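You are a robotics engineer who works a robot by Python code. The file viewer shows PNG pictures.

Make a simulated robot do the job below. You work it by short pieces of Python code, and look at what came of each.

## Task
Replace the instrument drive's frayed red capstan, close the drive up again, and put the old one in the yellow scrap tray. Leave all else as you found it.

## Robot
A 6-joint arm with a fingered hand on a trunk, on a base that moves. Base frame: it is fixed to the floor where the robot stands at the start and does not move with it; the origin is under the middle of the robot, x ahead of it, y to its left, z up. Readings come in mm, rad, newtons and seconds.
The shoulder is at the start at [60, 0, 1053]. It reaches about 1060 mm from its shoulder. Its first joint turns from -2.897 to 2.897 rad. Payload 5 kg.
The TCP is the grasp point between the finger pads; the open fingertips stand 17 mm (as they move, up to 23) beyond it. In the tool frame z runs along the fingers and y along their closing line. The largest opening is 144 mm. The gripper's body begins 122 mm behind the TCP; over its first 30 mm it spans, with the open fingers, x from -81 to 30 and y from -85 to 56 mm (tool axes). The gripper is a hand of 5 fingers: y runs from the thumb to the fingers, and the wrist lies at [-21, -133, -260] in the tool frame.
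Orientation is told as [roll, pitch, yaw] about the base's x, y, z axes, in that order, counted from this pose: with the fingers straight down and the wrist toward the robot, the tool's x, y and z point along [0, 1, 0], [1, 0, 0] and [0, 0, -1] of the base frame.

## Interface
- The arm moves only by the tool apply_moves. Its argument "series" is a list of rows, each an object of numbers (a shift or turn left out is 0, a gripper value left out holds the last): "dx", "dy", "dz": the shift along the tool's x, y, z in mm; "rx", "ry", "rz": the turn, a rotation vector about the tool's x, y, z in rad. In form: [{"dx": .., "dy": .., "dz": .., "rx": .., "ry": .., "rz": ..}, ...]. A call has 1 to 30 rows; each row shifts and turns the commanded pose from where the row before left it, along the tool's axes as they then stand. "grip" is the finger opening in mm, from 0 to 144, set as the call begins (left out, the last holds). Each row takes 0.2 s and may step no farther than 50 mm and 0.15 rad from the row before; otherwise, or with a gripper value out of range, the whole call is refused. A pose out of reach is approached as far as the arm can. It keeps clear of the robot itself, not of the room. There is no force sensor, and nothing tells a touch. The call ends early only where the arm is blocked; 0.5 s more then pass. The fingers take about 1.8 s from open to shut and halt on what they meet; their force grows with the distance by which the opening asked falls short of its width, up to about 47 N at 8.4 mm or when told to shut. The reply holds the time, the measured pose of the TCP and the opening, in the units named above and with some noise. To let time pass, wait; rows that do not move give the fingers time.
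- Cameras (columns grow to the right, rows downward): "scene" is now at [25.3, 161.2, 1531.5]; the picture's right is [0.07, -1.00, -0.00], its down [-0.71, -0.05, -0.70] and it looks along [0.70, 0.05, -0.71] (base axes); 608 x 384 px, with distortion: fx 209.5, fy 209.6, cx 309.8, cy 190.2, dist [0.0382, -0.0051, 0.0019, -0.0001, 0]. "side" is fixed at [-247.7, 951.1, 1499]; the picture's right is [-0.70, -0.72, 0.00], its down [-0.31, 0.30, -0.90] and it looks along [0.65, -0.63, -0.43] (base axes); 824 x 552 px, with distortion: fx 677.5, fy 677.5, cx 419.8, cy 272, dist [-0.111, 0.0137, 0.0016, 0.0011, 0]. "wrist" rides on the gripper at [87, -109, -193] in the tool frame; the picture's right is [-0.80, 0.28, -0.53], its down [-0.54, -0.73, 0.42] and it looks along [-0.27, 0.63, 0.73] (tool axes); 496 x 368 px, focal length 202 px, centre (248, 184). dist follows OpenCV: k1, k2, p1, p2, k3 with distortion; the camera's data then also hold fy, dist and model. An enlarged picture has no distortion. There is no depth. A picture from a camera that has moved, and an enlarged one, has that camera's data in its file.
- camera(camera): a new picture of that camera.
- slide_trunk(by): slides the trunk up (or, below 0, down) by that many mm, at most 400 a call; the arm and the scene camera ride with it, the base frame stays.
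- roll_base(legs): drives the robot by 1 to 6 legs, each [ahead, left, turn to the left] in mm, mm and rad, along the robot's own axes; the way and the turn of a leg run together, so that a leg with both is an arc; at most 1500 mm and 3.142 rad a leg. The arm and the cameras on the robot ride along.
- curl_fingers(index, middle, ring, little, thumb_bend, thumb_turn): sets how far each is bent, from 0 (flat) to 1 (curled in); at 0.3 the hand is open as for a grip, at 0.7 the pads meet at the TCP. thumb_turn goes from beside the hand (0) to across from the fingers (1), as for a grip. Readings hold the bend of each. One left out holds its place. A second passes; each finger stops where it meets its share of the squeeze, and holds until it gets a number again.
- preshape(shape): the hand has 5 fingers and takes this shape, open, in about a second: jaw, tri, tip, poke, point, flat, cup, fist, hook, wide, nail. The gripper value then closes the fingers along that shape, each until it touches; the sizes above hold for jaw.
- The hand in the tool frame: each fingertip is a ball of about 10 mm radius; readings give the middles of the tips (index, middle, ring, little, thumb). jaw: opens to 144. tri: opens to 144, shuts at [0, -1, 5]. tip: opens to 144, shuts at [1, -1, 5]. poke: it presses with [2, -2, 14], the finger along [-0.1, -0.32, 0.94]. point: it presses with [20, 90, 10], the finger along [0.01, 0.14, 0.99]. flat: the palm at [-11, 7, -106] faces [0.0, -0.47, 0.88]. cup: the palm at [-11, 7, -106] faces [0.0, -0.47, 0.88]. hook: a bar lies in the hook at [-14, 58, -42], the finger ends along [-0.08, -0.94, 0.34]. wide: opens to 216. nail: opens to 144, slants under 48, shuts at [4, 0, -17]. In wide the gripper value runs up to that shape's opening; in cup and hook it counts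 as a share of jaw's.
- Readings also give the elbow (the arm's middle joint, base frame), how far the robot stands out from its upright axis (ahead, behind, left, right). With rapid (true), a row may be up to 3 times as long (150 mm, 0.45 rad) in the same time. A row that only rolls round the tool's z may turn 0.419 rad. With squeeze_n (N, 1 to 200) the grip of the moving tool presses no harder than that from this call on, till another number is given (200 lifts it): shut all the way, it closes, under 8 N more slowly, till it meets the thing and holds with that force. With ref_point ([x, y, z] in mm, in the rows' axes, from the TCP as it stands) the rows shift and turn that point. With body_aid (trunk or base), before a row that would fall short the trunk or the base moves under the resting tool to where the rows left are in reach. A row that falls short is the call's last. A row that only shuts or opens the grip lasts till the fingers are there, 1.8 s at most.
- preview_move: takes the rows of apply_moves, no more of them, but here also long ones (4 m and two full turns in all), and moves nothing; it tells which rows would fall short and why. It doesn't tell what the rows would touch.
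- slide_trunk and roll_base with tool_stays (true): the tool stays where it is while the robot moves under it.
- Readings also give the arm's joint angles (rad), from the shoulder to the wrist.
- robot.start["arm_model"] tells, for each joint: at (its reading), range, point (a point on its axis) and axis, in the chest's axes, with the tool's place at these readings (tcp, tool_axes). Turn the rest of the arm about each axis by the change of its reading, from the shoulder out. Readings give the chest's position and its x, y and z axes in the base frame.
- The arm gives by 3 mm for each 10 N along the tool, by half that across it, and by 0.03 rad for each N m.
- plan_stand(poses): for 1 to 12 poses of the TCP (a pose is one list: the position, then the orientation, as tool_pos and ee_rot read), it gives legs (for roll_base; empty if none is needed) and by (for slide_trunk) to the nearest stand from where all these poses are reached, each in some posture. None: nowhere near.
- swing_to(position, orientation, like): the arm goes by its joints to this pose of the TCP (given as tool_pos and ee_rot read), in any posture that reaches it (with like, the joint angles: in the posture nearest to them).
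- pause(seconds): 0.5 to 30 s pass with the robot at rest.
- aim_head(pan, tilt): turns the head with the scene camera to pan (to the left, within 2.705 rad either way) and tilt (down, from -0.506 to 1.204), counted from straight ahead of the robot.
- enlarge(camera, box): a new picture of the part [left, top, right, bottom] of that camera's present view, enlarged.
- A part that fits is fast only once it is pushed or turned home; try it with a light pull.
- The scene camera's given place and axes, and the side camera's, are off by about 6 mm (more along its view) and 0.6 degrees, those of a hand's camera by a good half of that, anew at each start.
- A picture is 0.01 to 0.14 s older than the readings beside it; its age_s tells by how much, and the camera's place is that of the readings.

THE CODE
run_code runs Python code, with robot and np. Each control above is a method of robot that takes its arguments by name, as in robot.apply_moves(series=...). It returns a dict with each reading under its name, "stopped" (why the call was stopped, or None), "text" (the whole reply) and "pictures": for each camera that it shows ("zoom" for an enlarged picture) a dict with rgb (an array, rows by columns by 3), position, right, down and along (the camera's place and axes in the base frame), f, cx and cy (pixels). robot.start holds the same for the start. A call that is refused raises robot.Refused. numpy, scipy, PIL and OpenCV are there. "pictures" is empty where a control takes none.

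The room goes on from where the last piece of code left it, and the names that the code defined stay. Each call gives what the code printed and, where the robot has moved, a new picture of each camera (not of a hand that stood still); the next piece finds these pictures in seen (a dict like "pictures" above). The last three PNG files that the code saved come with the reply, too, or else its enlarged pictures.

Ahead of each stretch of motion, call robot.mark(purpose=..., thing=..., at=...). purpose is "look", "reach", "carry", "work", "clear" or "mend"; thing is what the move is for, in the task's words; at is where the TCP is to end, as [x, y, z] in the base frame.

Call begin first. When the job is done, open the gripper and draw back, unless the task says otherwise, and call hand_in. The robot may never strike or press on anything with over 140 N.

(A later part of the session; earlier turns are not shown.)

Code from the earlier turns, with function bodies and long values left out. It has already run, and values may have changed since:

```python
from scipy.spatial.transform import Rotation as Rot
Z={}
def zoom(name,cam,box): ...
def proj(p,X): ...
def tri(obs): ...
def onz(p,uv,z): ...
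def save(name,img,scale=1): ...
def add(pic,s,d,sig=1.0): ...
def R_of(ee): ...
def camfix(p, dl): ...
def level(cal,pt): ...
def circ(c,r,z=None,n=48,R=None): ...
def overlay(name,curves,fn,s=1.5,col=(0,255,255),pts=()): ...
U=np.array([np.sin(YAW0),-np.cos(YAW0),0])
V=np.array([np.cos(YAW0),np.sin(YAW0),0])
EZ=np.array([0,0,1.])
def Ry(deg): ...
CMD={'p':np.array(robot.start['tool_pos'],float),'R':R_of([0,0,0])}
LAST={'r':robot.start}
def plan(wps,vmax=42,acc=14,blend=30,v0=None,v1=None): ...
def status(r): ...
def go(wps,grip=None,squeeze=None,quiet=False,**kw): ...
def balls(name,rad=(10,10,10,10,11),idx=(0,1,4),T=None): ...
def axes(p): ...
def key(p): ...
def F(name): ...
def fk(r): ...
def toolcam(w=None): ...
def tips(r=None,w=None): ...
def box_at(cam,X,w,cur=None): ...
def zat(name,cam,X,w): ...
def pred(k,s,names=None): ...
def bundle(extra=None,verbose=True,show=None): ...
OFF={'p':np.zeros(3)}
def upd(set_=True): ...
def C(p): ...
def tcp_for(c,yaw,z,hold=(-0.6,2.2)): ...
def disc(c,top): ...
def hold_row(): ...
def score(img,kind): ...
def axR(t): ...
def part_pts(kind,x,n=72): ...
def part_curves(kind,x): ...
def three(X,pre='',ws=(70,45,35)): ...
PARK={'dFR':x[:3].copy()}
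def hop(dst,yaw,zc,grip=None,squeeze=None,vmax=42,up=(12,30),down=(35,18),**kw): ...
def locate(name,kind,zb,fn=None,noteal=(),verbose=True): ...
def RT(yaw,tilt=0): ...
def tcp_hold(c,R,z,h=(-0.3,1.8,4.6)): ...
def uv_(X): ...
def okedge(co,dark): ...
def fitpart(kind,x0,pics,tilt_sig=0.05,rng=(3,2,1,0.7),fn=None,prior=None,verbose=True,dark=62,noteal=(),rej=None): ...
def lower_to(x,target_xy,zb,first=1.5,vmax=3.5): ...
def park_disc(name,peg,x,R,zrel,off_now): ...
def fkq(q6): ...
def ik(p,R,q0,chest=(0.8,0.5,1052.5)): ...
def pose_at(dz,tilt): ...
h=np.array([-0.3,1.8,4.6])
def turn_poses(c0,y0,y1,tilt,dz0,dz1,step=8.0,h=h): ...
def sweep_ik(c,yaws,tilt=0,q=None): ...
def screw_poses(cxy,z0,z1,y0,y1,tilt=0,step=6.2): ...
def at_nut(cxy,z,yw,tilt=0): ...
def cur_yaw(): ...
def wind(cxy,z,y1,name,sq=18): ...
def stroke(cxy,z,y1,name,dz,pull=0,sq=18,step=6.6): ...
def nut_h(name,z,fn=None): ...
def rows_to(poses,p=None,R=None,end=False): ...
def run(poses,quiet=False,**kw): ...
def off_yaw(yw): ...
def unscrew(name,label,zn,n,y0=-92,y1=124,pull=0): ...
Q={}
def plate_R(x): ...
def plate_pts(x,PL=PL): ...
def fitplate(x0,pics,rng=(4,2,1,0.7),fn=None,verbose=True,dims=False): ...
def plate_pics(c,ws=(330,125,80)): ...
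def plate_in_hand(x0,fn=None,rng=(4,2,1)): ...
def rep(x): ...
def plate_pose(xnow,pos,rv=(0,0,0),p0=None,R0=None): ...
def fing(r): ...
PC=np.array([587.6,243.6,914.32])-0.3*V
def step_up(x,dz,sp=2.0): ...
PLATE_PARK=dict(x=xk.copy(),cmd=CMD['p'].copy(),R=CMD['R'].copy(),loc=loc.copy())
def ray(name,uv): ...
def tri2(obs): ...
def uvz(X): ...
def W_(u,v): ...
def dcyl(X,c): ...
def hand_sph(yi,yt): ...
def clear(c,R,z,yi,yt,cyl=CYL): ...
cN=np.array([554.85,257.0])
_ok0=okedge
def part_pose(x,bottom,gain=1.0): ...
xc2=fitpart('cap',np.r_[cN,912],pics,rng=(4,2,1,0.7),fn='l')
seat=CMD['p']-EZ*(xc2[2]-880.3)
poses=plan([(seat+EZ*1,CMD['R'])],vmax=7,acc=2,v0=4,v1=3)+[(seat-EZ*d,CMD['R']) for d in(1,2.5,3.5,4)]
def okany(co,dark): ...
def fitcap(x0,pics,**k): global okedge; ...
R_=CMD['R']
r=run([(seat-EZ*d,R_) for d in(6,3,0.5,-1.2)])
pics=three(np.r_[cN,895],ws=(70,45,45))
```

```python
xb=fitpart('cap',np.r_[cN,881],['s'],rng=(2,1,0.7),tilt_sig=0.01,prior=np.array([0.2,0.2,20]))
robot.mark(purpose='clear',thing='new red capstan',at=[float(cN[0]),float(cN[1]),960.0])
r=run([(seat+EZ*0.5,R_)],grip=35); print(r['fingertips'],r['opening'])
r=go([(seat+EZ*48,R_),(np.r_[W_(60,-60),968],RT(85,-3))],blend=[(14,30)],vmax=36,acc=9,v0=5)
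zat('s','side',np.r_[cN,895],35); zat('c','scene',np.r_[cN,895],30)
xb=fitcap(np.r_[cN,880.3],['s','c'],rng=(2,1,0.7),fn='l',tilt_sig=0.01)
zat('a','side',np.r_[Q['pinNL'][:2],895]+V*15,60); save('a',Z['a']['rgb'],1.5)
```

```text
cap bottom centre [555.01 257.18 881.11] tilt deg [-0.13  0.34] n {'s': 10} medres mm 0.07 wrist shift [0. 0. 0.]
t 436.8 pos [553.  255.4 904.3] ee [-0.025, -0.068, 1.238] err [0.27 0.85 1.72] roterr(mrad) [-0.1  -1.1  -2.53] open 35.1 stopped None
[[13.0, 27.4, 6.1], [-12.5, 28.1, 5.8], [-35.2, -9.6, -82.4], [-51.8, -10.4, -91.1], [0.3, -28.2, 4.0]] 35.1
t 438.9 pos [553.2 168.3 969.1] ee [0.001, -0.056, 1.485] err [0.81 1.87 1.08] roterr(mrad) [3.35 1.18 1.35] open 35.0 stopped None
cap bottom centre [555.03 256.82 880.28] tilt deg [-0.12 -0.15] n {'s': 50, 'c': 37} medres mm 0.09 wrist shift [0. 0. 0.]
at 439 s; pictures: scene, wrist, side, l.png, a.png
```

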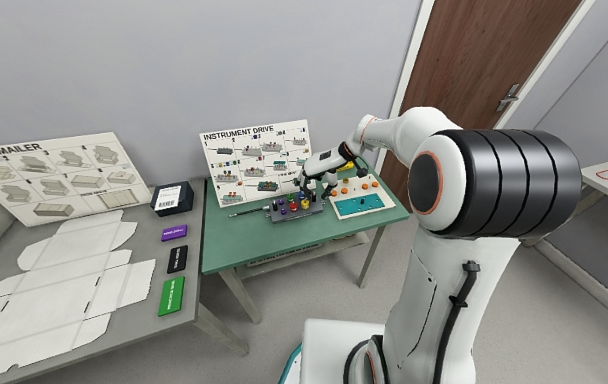

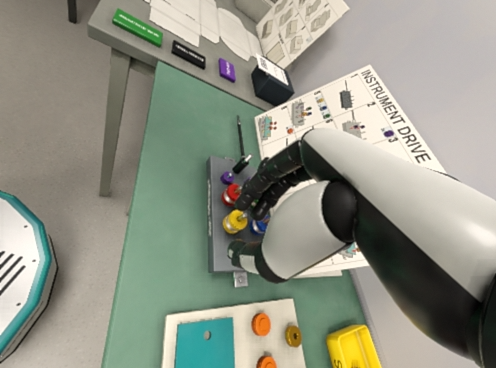

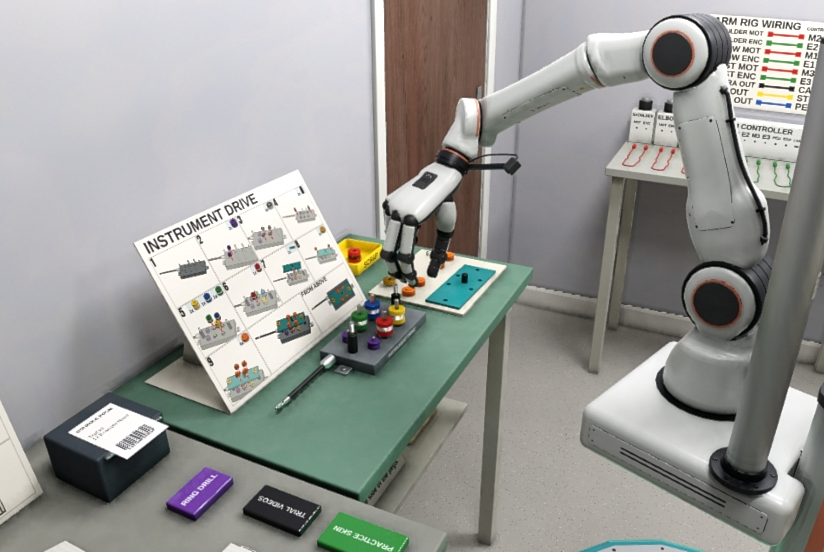

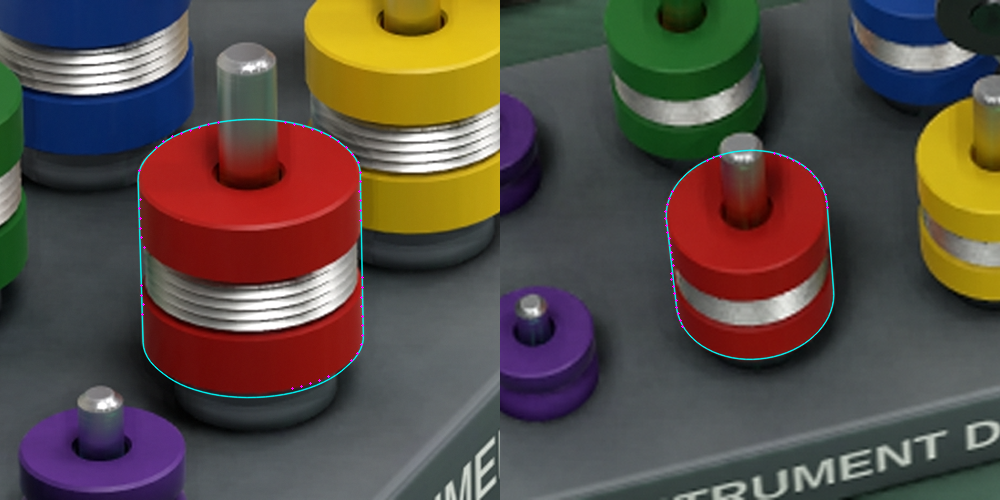

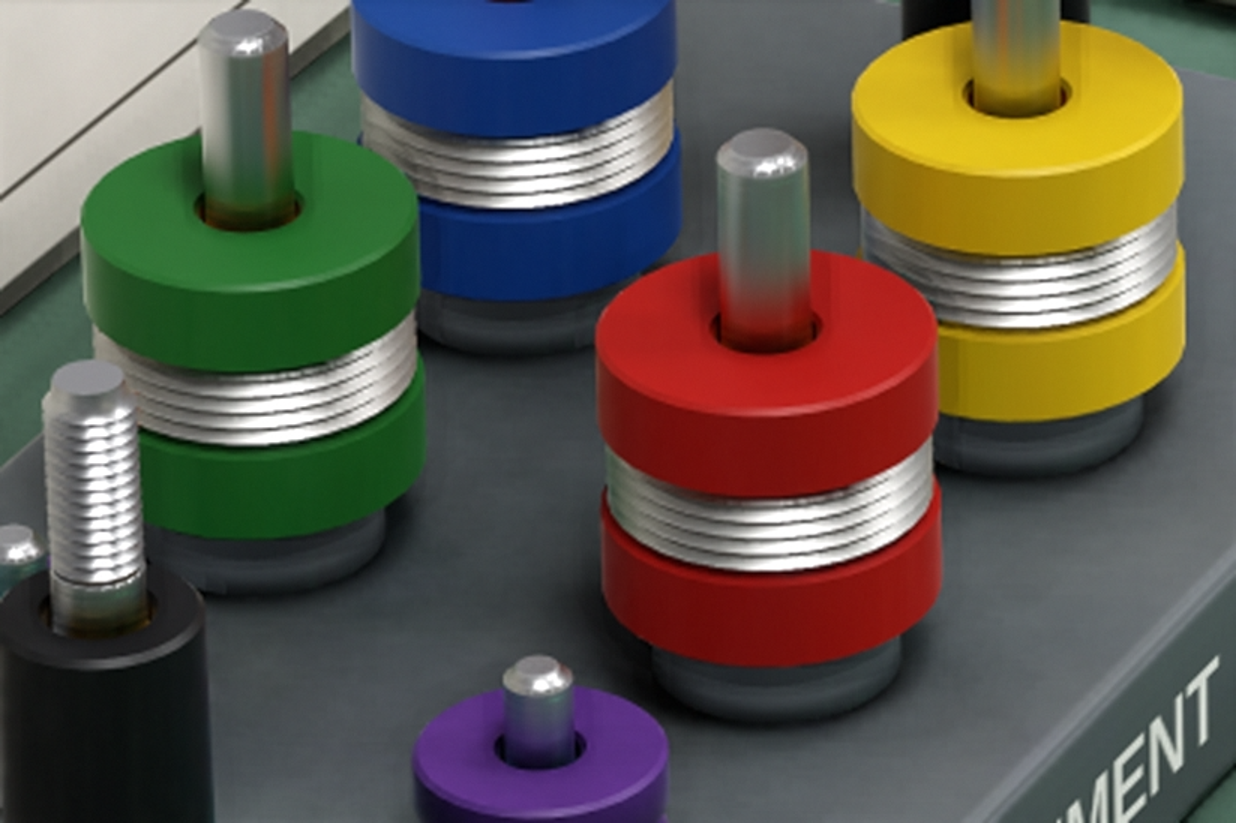

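```python
r=robot.preshape(shape='tip'); LAST['r']=r
RP=RT(107.5,-2.5); xk=PLATE_PARK['x']
OFF['p']=np.array([0.1,-1.8,3.5])
LOC=np.array([1.0,-1.7,19.7])
tcp=xk[:3]-RP@LOC; print(tcp)
robot.mark(purpose='reach',thing='teal plate',at=[float(a) for a in tcp])
r=go([(np.r_[C(tcp)[:2]+[-8,25],950],RP),(C(tcp+EZ*13),RP)],blend=[(70,45)],grip=22,squeeze=9,vmax=36,acc=8,v1=4); fing(r); print(r['joint angles'])
xt,t,loc=plate_in_hand(xk)
print('knob axis in tool at grip height',loc+RP.T@EZ*13)
```

```text
[617.97 -23.44 883.25]
t 443.2 pos [618.2 -18.3 893.8] ee [0.002, -0.045, 1.874] err [0.33 3.31 1.  ] roterr(mrad) [ 0.65  2.7  -2.07] open 21.9 stopped None
   i [1.0, 19.9, 4.7] t [0.0, -22.8, 4.4] 21.9
[0.239, 0.691, 0.0, 1.353, 0.0, 1.833, -2.848]
plate [617.16 -24.6  863.55] rot about u,v,z deg [ 0.31  0.04 -2.06] n {'ps': [18, 35, 13], 'pc': [18, 29, 18, 48]} medres 0.06
plate in tool [ 0.62 -3.47 31.76] true tcp [617.21 -22.47 895.43] minus cmd [-0.67 -0.86  2.62] wrist-only rot [-1.01  0.05 -2.1 ]
knob axis in tool at grip height [ 0.62 -2.9  18.77]
at 443 s; pictures: scene, wrist, side, 1259_zoom.png, 1261_zoom.png, 1263_zoom.png
```

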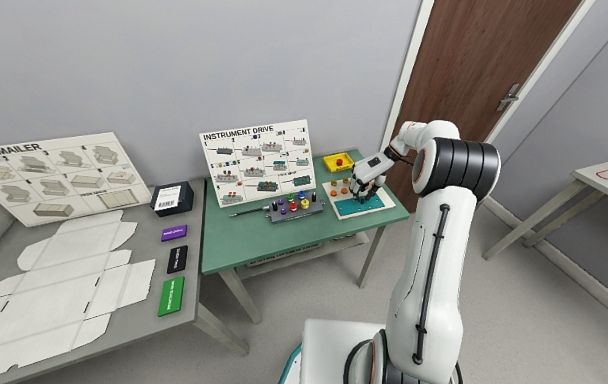

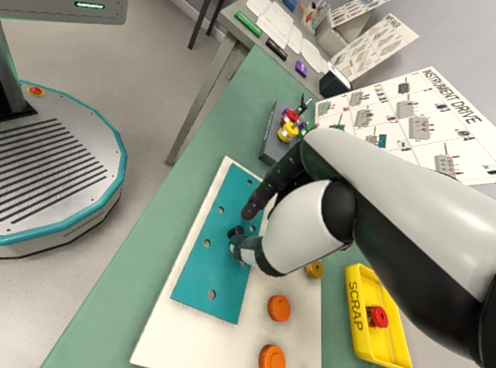

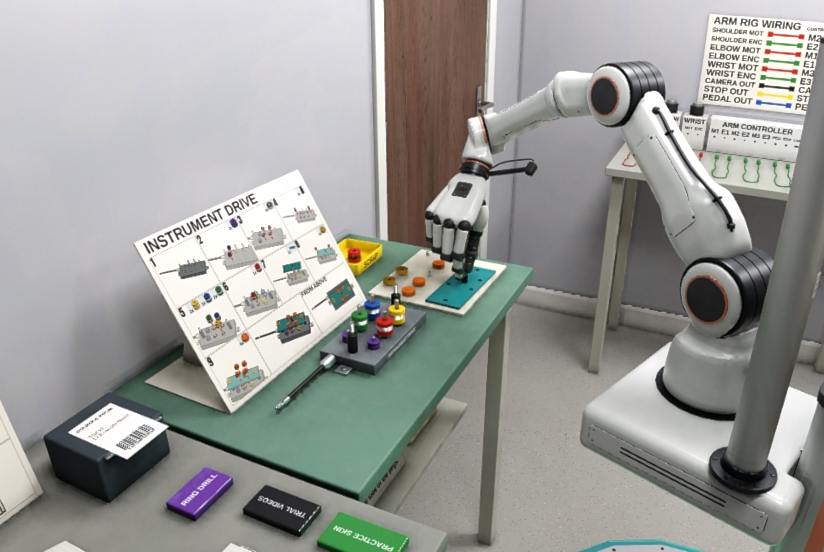

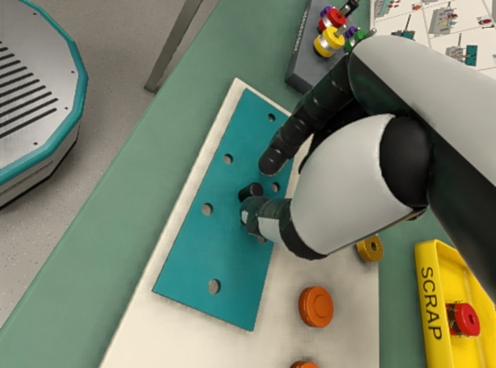

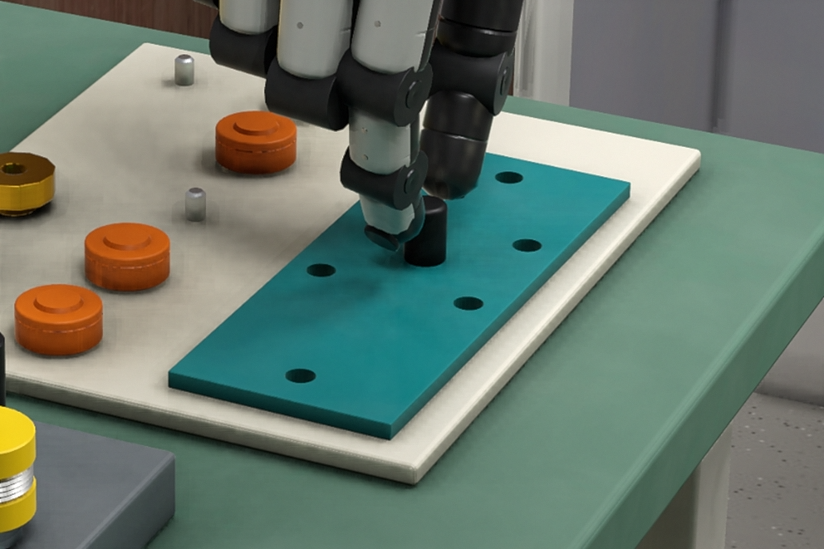

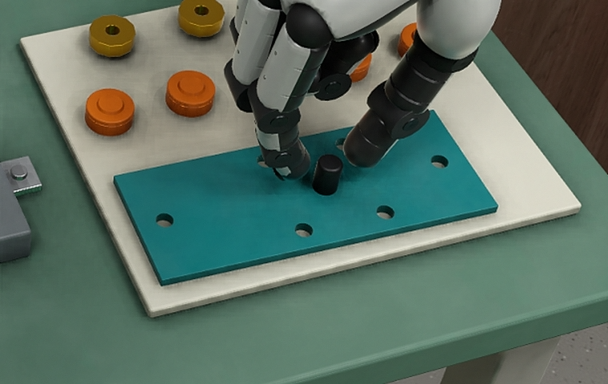

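```python
d=RP@np.array([-0.3,-1.0,0]); d[2]=0
r=go([(CMD['p']+d-EZ*3,RP),(CMD['p']+d-EZ*12.4,RP)],vmax=6,acc=3,v0=3,v1=2,blend=1.5); fing(r)
xt,t,loc=plate_in_hand(xk)
_=three(np.r_[xt[:2],880],ws=(55,35,32))
```

```text
t 444.4 pos [620.2 -21.  882.6] ee [0.0, -0.045, 1.874] err [1.75 1.43 2.15] roterr(mrad) [ 1.24  0.8  -2.16] open 21.9 stopped None
   i [1.0, 19.9, 4.7] t [0.0, -22.8, 4.4] 21.9
plate [617.33 -24.85 863.36] rot about u,v,z deg [ 0.36  0.06 -2.05] n {'ps': [18, 31, 12], 'pc': [18, 30, 18, 48]} medres 0.07
plate in tool [ 1.83 -1.36 20.22] true tcp [619.01 -23.84 883.62] minus cmd [ 0.56 -1.41  3.17] wrist-only rot [-1.28 -0.13 -2.08]
at 444 s; pictures: scene, wrist, side, 1273_zoom.png, 1275_zoom.png, 1277_zoom.png
```

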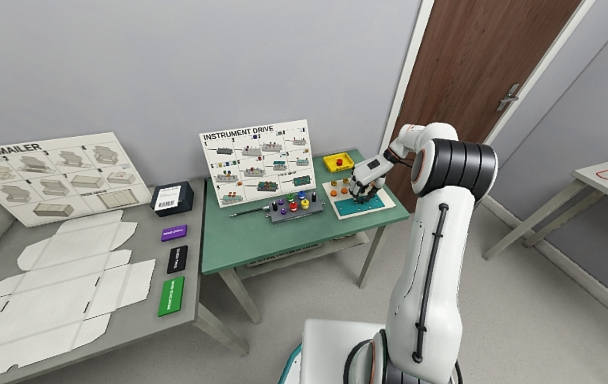

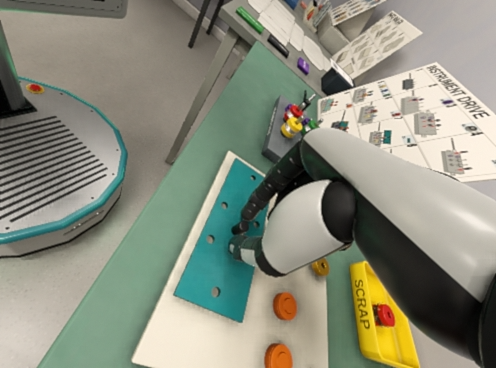

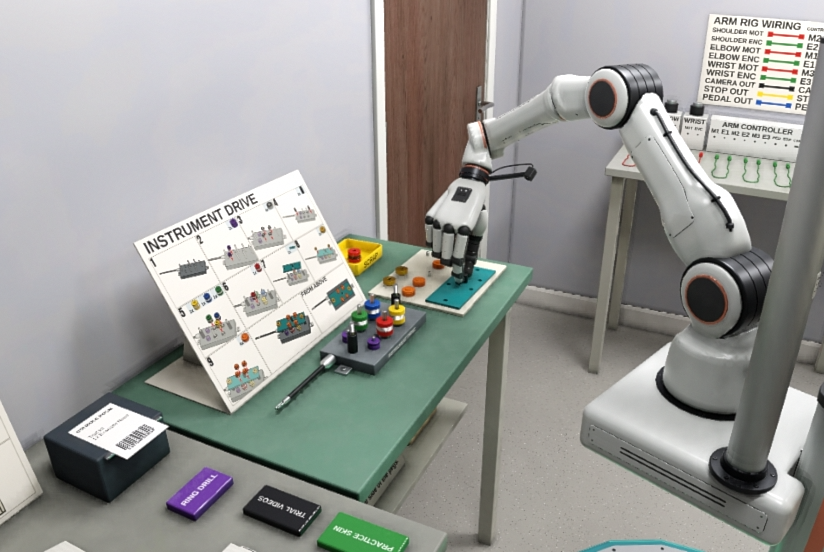

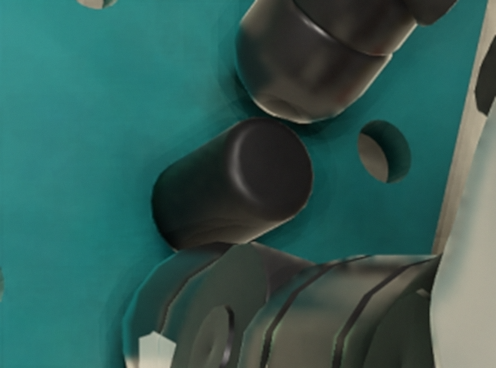

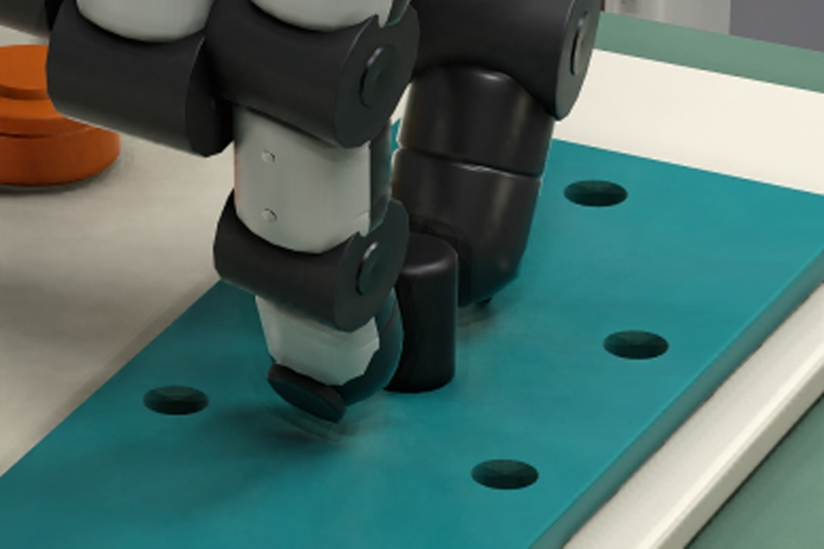

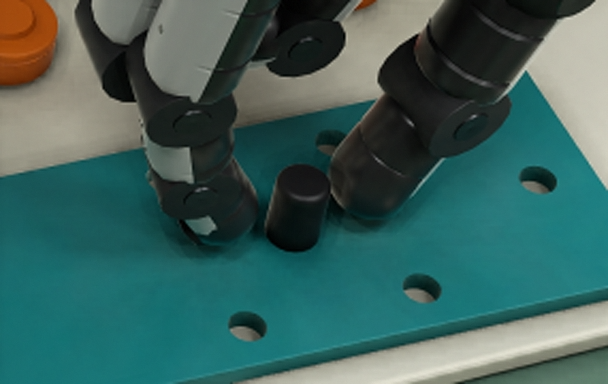

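```python
d=RP@np.array([0.8,0,0]); d[2]=-0.4
r=run([(CMD['p']+d,RP)])
r=run(hold_row(),grip=0,squeeze_n=9); fing(r)
xt,t,loc=plate_in_hand(xk)
robot.mark(purpose='carry',thing='teal plate',at=[588.0,245.0,934.0])
r=go([(CMD['p']+EZ*10,CMD['R'])],vmax=2.6,acc=0.7,v0=0.8,v1=2,grip=0,squeeze=15); fing(r)
x0=xt.copy(); x0[2]+=9
x1,t,loc=plate_in_hand(x0,rng=(6,4,2,1))
_=three(np.r_[xt[:2],888],ws=(70,45,40))
```

```text
t 445.0 pos [617.7 -21.2 882.7] ee [0.002, -0.045, 1.876] err [0.02 1.46 2.65] roterr(mrad) [ 0.64  2.7  -0.07] open 21.4 stopped None
t 446.5 pos [618.  -22.4 882.3] ee [0.003, -0.045, 1.876] err [0.32 0.26 2.25] roterr(mrad) [ 0.34  3.66 -0.03] open 9.2 stopped None
   i [2.6, 13.1, 6.0] t [0.2, -15.7, 4.8] 9.2
plate [616.9  -24.48 863.53] rot about u,v,z deg [ 0.31  0.04 -2.02] n {'ps': [18, 34, 13], 'pc': [18, 29, 18, 48]} medres 0.06
plate in tool [ 0.97 -0.46 19.75] true tcp [618.   -24.56 883.29] minus cmd [ 0.32 -1.9   3.24] wrist-only rot [-1.1  -0.06 -1.97]
t 448.0 pos [617.4 -21.  892. ] ee [0.003, -0.045, 1.876] err [-0.29  1.69  1.94] roterr(mrad) [ 0.34  3.66 -0.03] open 9.0 stopped None
   i [2.6, 13.1, 6.0] t [0.2, -15.7, 4.8] 9.0
plate [615.83 -24.57 872.73] rot about u,v,z deg [-0.   -0.38 -0.51] n {'ps': [18, 35, 12], 'pc': [18, 30, 18, 48]} medres 0.06
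plate in tool [ 1.39 -0.57 20.12] true tcp [617.32 -24.46 892.85] minus cmd [-0.37 -1.77  2.79] wrist-only rot [-1.1  -0.17 -0.38]
at 448 s; pictures: scene, wrist, side, 1295_zoom.png, 1297_zoom.png, 1299_zoom.png
```

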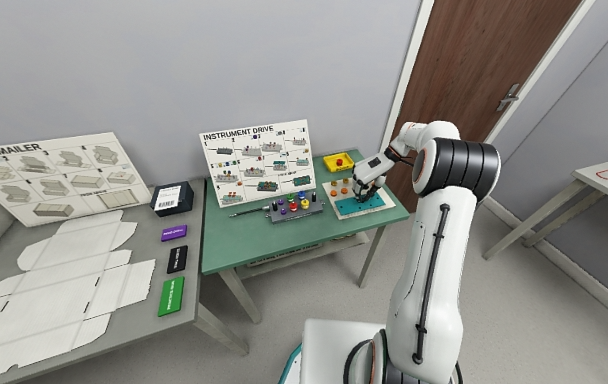

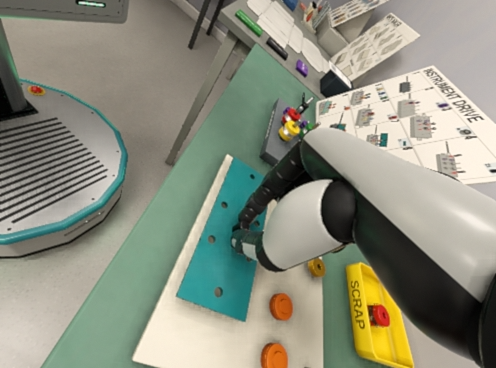

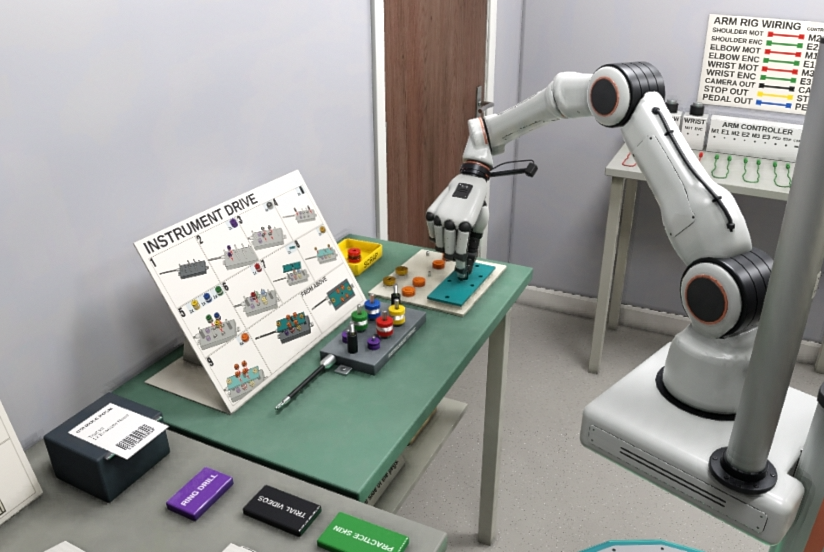

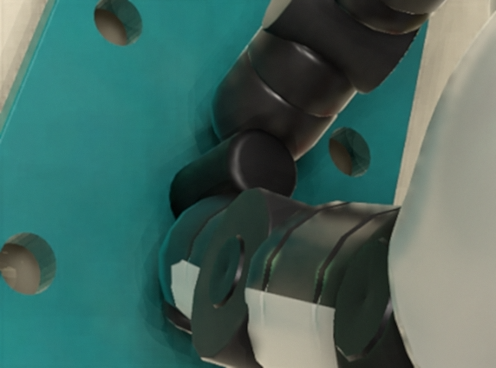

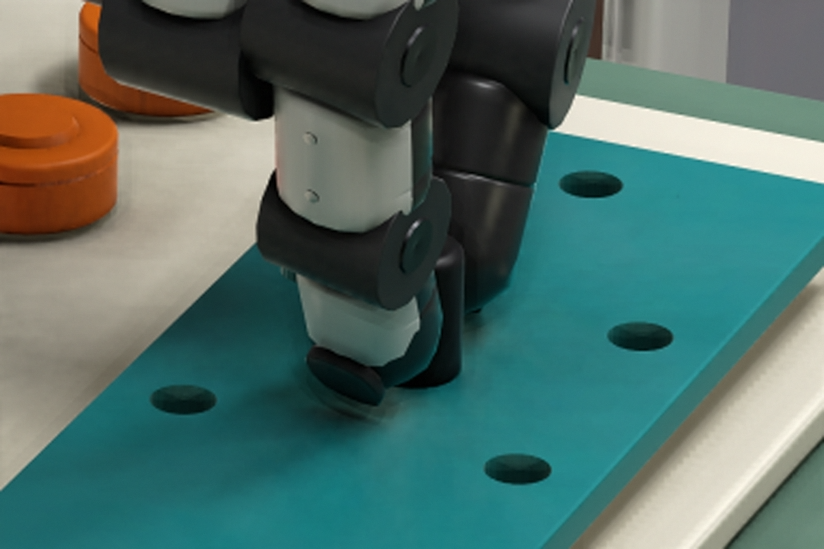

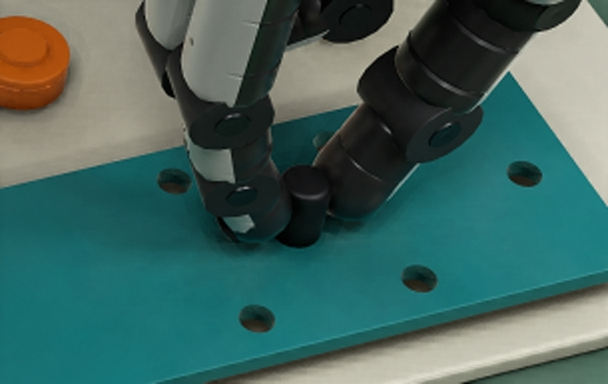

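```python
cor=np.array([-0.3,-1.5,0])
a=plate_pose(x1,np.r_[x1[:2],959],x1[3:]); b=plate_pose(x1,np.r_[PC[:2],959]+cor); c=plate_pose(x1,np.r_[PC[:2],944]+cor)
poses=plan([a,b,c],blend=[(45,45),(25,11)],vmax=28,acc=3.5,v0=3,v1=2.5)
pv=robot.preview_move(series=rows_to(poses)); print(pv['text'],len(poses))
assert 'every row is in reach' in pv['text']
r=run(poses); fing(r); print(r['joint angles'])
x1,t,loc=plate_in_hand(np.r_[PC[:2],944,0,0,0],rng=(8,5,3,2,1),fn='pl'); rep(x1)
```

```text
every row is in reach
fingertips at the last pose, as now bent (base frame): [[584.0, 257.0, 958.0], [604.0, 242.0, 1046.0], [626.0, 246.0, 1056.0], [643.0, 249.0, 1063.0], [595.0, 230.0, 958.0]] 20
t 453.2 pos [589.5 243.  963.3] ee [-0.001, -0.05, 1.883] err [ 0.58 -0.79  2.02] roterr(mrad) [-0.18 -1.31 -2.25] open 8.6 stopped None
   i [2.6, 13.1, 6.0] t [2.3, -16.5, 4.1] 8.6
[-0.185, 0.52, 0.0, 1.449, 0.232, 1.606, -2.405]
plate [586.24 241.71 944.91] rot about u,v,z deg [ 0.44 -0.54 -2.47] n {'ps': [21, 15, 32, 14], 'pc': [27, 18, 8, 18]} medres 0.07
plate in tool [ 2.56 -0.61 19.83] true tcp [588.79 242.14 964.75] minus cmd [-0.13 -1.65  3.47] wrist-only rot [-0.41 -0.54 -2.48]
   u,v,z from centre 1.29 -1.93 30.59
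at 453 s; pictures: scene, wrist, side, pl.png
```

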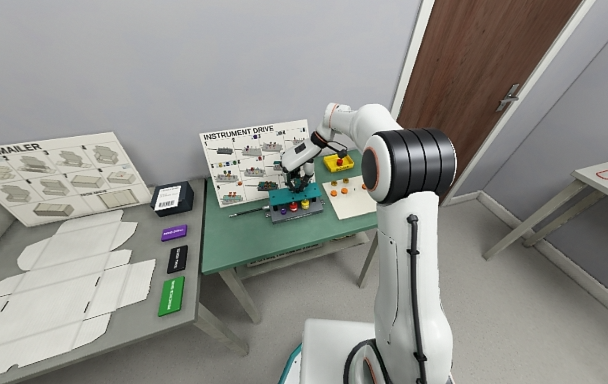

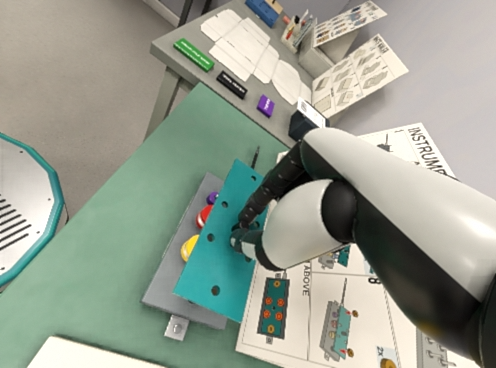

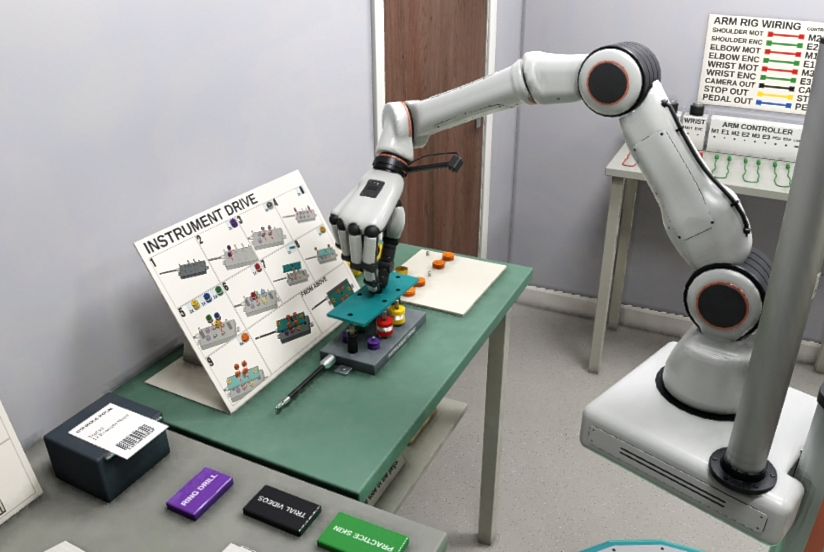

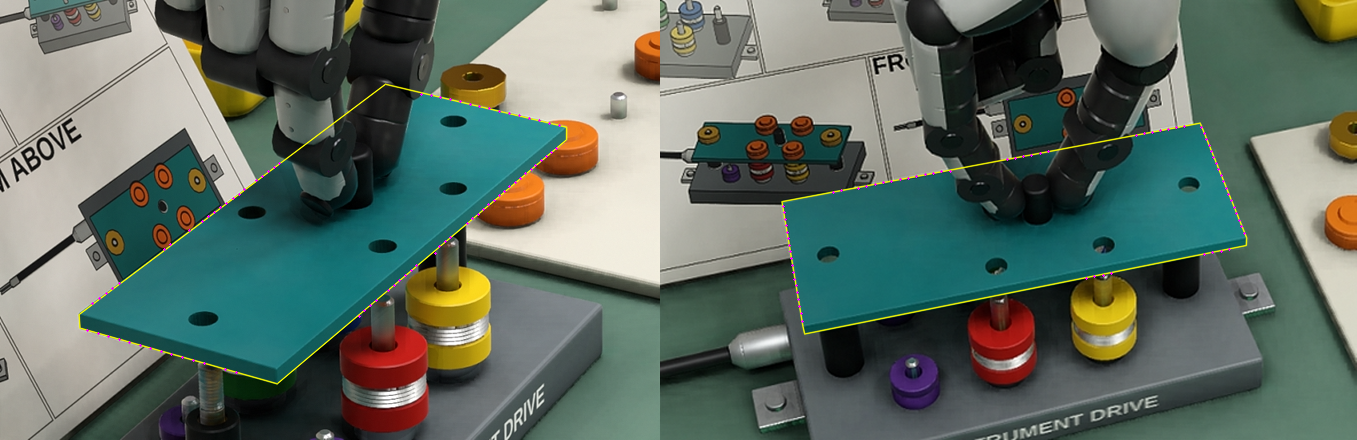

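```python
a=plate_pose(x1,np.r_[PC[:2],939.0])
r=go([a],vmax=8,acc=3,v0=3,v1=2); fing(r)
x1,t,loc=plate_in_hand(np.r_[PC[:2],939,0,0,0],rng=(5,3,2,1)); rep(x1)
def holes(x):
    R=Rot.from_rotvec(x[3:]).as_matrix()
    for n,u in(('L',-94.4),('R',69.7)):
        X=x[:3]+R@(U*u-EZ*5); d=X-(PC+U*u); print('   hole',n,'u,v off',round(d@U,2),round(d@V,2),'bottom z',round(X[2],1))
holes(x1)
_=three(np.r_[PC[:2],935],ws=(120,110,100))
```

```text
t 454.2 pos [591.1 246.4 956.5] ee [0.008, -0.057, 1.922] err [0.92 0.79 1.16] roterr(mrad) [-2.65 -0.78 -6.21] open 8.5 stopped None
   i [2.6, 13.1, 6.0] t [2.3, -16.5, 4.1] 8.5
plate [587.15 244.16 939.63] rot about u,v,z deg [-0.07 -0.18 -0.5 ] n {'ps': [37, 12, 28, 12], 'pc': [27, 18, 10, 17]} medres 0.1
plate in tool [ 2.29 -0.69 20.15] true tcp [589.63 244.58 959.76] minus cmd [-0.56 -1.03  4.42] wrist-only rot [ 0.44  0.2  -0.45]
   u,v,z from centre -0.68 -0.23 25.31
   hole L u,v off -0.66 0.88 bottom z 934.3
   hole R u,v off -0.67 -0.54 bottom z 934.9
at 454 s; pictures: scene, wrist, side, 1318_zoom.png, 1320_zoom.png, 1322_zoom.png
```

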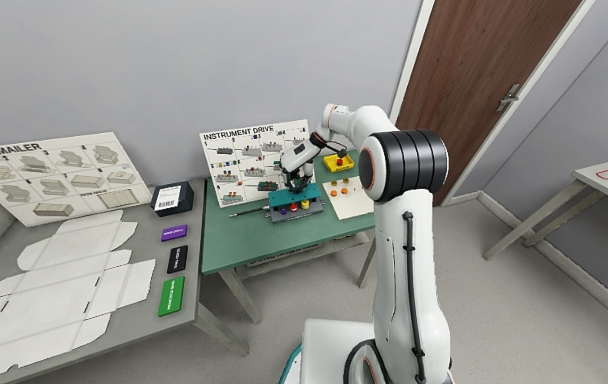

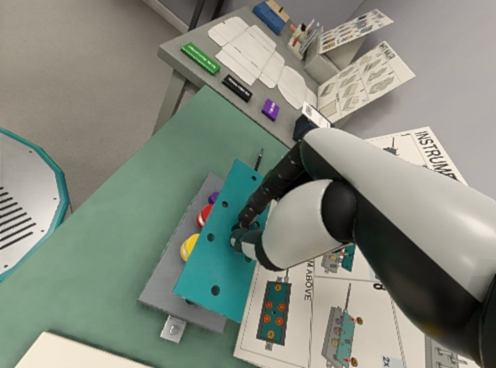

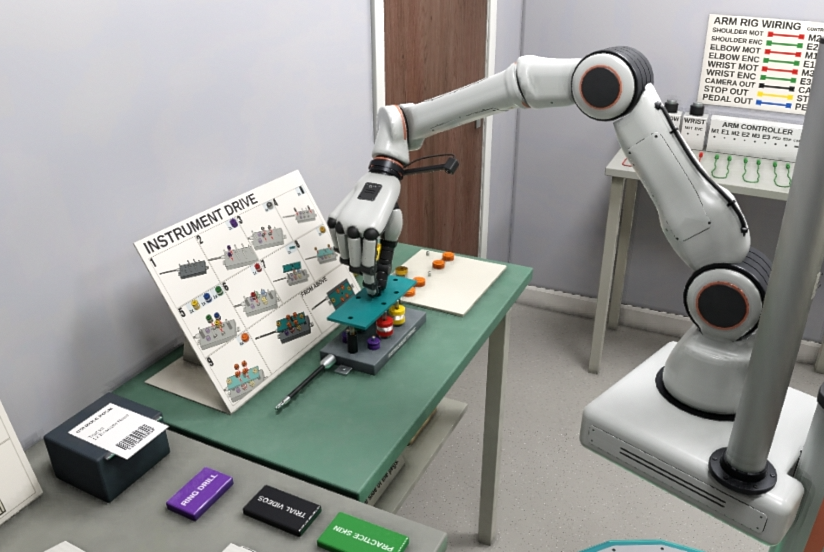

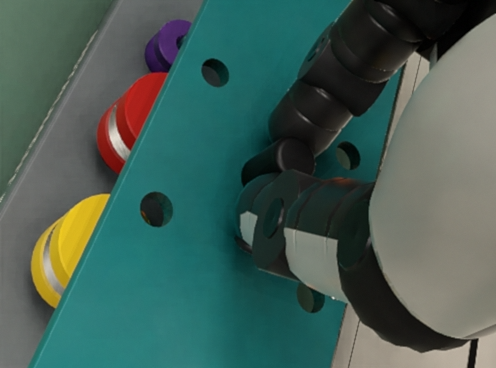

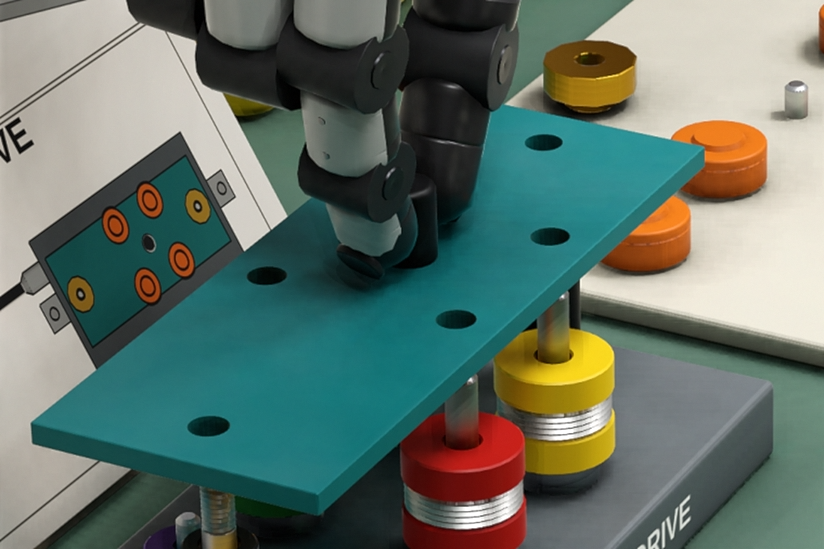

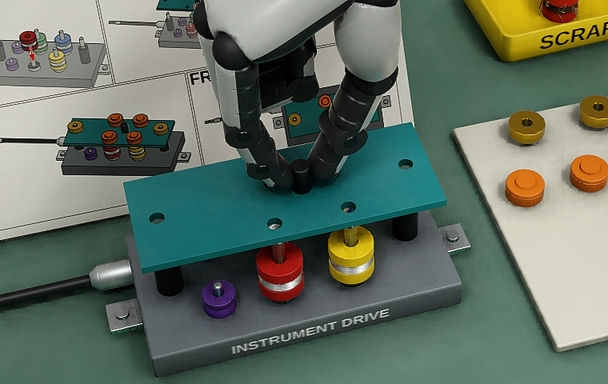

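```python
rv=x1[3:].copy(); rv[2]=np.radians(0.1)
a=plate_pose(x1,np.r_[PC[:2],938.0],rv); b=plate_pose(x1,np.r_[PC[:2],931.3],rv)
r=go([a,b],vmax=2.2,acc=1,v0=2,v1=1.5,blend=0.6); fing(r)
x1,t,loc=plate_in_hand(np.r_[PC[:2],931.5,0,0,0],rng=(5,3,2,1)); rep(x1); holes(x1)
_=three(np.r_[PC[:2],935],ws=(120,110,100))
```

```text
t 455.4 pos [590.6 245.6 948.4] ee [0.011, -0.061, 1.939] err [0.27 0.57 1.41] roterr(mrad) [0.09 3.01 0.93] open 8.5 stopped None
   i [2.6, 13.1, 6.0] t [2.3, -16.5, 4.1] 8.5
plate [587.71 243.53 930.36] rot about u,v,z deg [-0.17  0.07  0.27] n {'ps': [35, 11, 29, 15], 'pc': [32, 18, 12, 17]} medres 0.08
plate in tool [ 2.78 -0.94 18.71] true tcp [590.55 244.41 949.06] minus cmd [ 0.22 -0.62  2.07] wrist-only rot [-0.58 -0.33  0.28]
   u,v,z from centre 0.1 0.08 16.04
   hole L u,v off 0.09 -0.09 bottom z 925.5
   hole R u,v off 0.09 0.69 bottom z 925.3
at 455 s; pictures: scene, wrist, side, 1332_zoom.png, 1334_zoom.png, 1336_zoom.png
```

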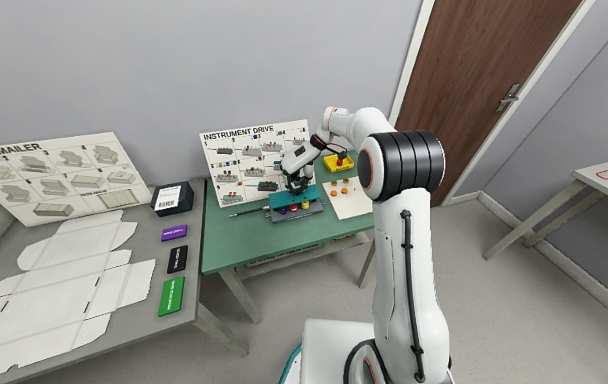

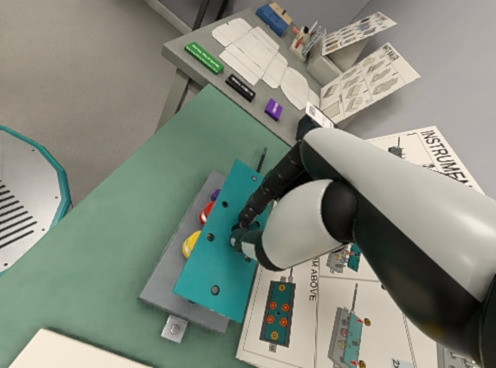

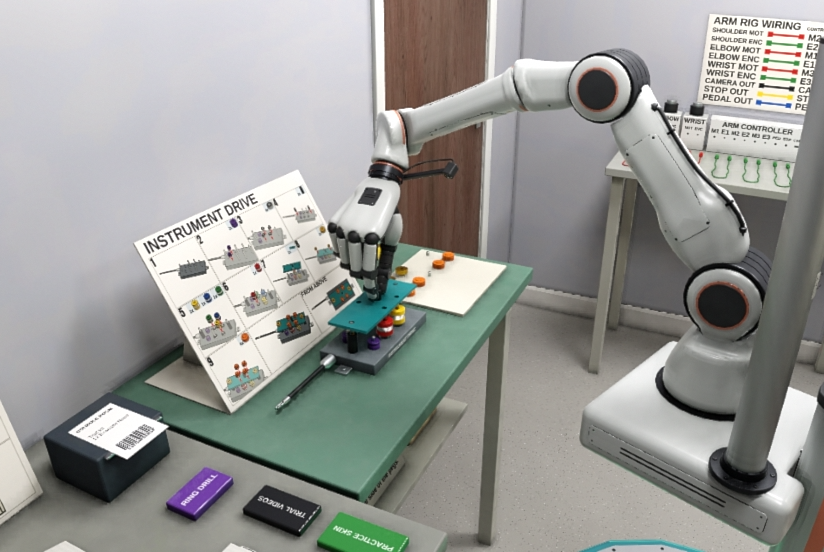

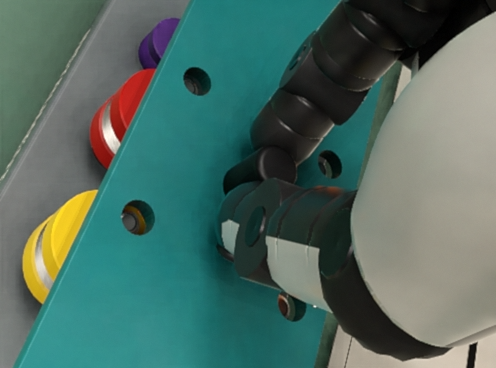

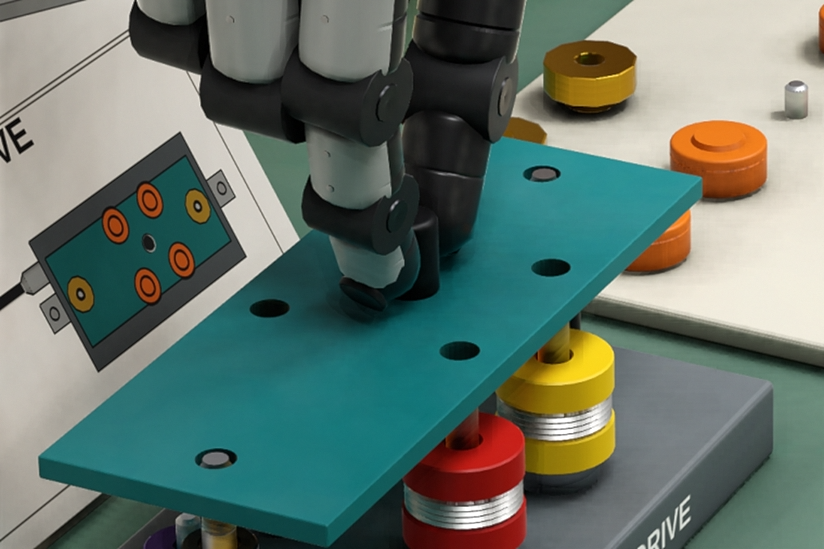

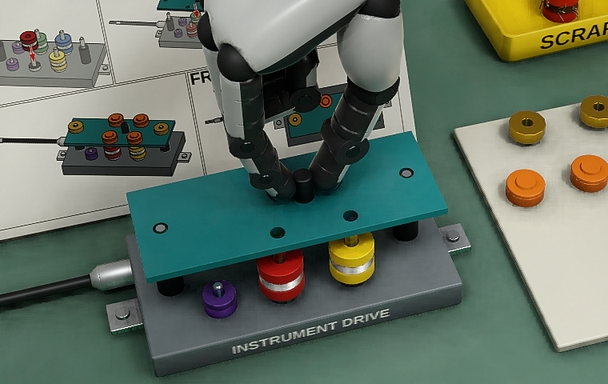

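```python
r=go([(CMD['p']-0.15*V-EZ*16.4,CMD['R'])],vmax=3,acc=1,v0=1.5,v1=1.2); fing(r)
x1,t,loc=plate_in_hand(np.r_[PC[:2],914.5,0,0,0],rng=(5,3,2,1)); rep(x1); holes(x1)
print(h,PARK)
```

```text
t 457.3 pos [590.8 245.7 933.5] ee [0.009, -0.061, 1.939] err [0.59 0.74 2.94] roterr(mrad) [0.81 1.15 0.81] open 8.5 stopped None
   i [2.6, 13.1, 6.0] t [0.7, -16.7, 4.4] 8.5
plate [587.53 243.76 914.38] rot about u,v,z deg [-0.39  0.07  0.36] n {'ps': [31, 6, 29, 11], 'pc': [32, 18, 19, 17]} medres 0.13
plate in tool [ 2.69 -0.85 18.94] true tcp [590.32 244.51 933.31] minus cmd [ 0.11 -0.45  2.76] wrist-only rot [-0.79 -0.25  0.39]
   u,v,z from centre -0.17 -0.01 0.06
   hole L u,v off -0.18 -0.34 bottom z 909.5
   hole R u,v off -0.18 0.7 bottom z 909.3
[-0.3  1.8  4.6] {'dFR': array([666.23,  93.76, 860.09]), 'dNR': array([684.1 ,  46.36, 859.84]), 'dNL': array([718.18, -48.12, 859.63]), 'dFL': array([733.41, -95.78, 859.58]), 'nutR': array([726.98,  91.67, 859.12]), 'nutL': array([747.75,  37.27, 858.9 ])}
at 457 s; pictures: scene, wrist, side, 1340_zoom.png, 1342_zoom.png, 1344_zoom.png
```

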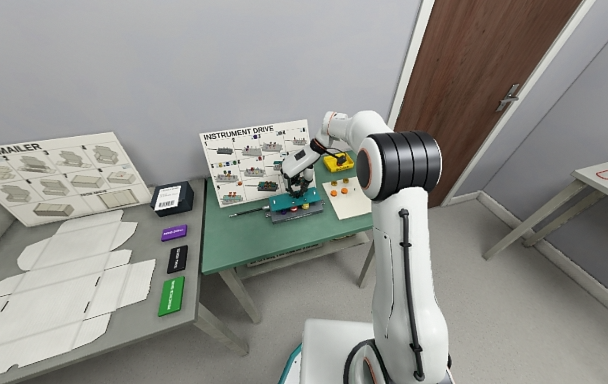

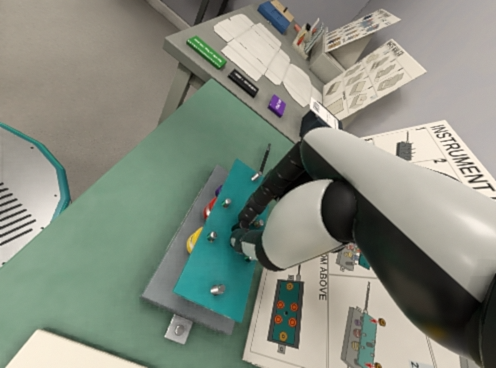

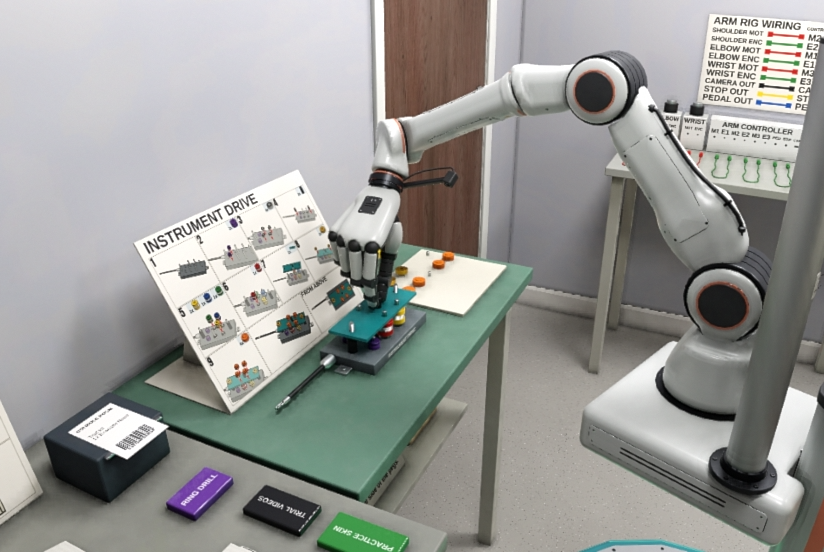

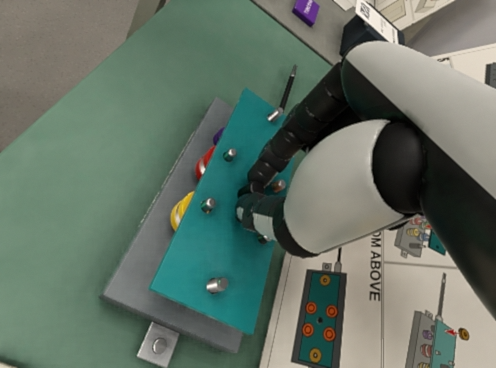

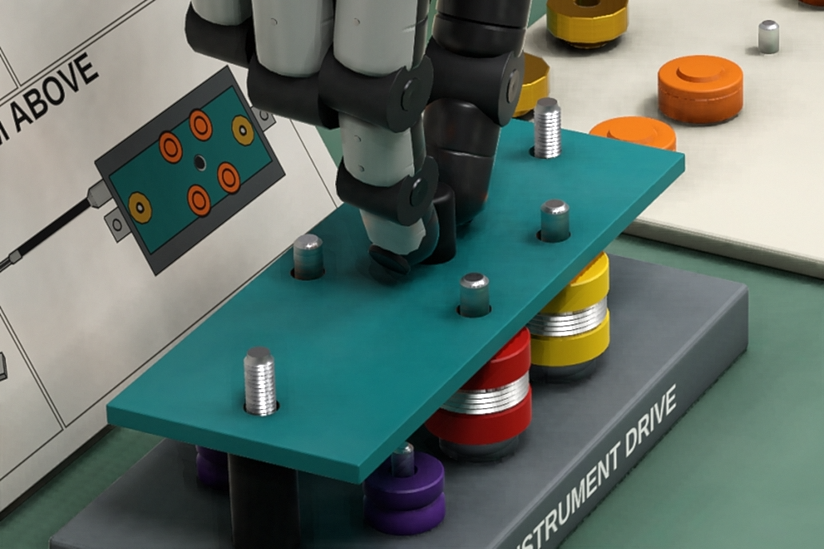

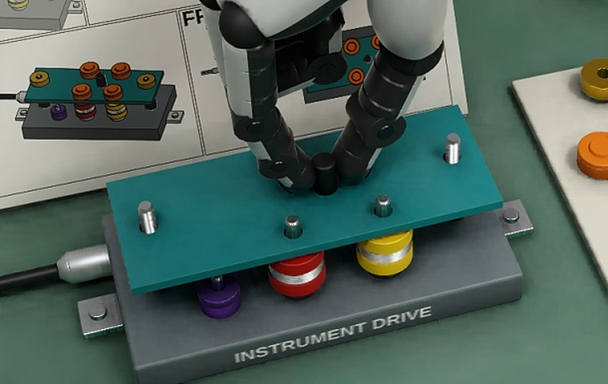

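```python
robot.mark(purpose='clear',thing='teal plate',at=[625.0,190.0,968.0])
r=run(hold_row(),grip=22); fing(r)
go([(CMD['p']+EZ*34,CMD['R']),(np.array([622,185,968.]),RT(98,-2))],blend=[(12,30)],vmax=36,acc=10,v0=5)
r=robot.preshape(shape='tri'); LAST['r']=r
OFF['p']=np.array([1.2,0.6,2.3])
RN=RT(75,0); cM=PARK['nutR'][:2]; tg=tcp_hold(cM,RN,870.4)
robot.mark(purpose='reach',thing='gold nut',at=[float(a) for a in tg])
r=go([(C(np.r_[tg[:2]+[-6,5],955]),RN),(C(tg+EZ*22),RN)],blend=[(70,45)],grip=35,squeeze=16,vmax=30,acc=8,v1=4); print(r['fingertips'],r['opening'])
t=locate(cM,'nut',859.0,fn='l')
pics=plate_pics(PC); xpl=fitplate(np.r_[PC,0,0,0],['ps','pc'],rng=(4,2,1),fn='pl'); rep(xpl)
```

```text
t 458.8 pos [590.9 245.6 933.8] ee [0.011, -0.061, 1.939] err [0.69 0.64 3.24] roterr(mrad) [0.09 3.01 0.93] open 23.9 stopped None
   i [0.5, 21.6, 6.5] t [0.1, -23.7, 4.7] 23.9
t 460.6 pos [623.8 186.7 968.9] ee [0.006, -0.041, 1.708] err [1.76 1.68 0.89] roterr(mrad) [ 5.29  6.84 -1.86] open 19.9 stopped None
t 464.2 pos [725.8  89.  896.9] ee [0.004, 0.004, 1.312] err [ 0.76 -0.45  2.22] roterr(mrad) [-3.19  4.99  2.95] open 37.5 stopped None
[[12.1, 27.1, 4.8], [-13.8, 27.1, 5.3], [-35.2, -9.5, -79.4], [-50.7, -10.8, -88.0], [0.4, -29.4, 4.0]] 37.5
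nut bottom centre [727.8   93.07 858.56] tilt deg [-0.01  0.  ] n {'w': 49} medres mm 0.16 wrist shift [0. 0. 0.]
tcp by camera data [724.32  89.81 896.98] by landmark [723.5   88.41 897.43] minus cmd [-1.54 -1.04  2.74]
plate [587.32 243.7  914.37] rot about u,v,z deg [0.06 0.04 0.39] n {'ps': [31, 7, 43, 15], 'pc': [44, 18, 17, 18]} medres 0.11
   u,v,z from centre -0.2 -0.23 0.05
at 464 s; pictures: scene, wrist, side, l.png, pl.png
```

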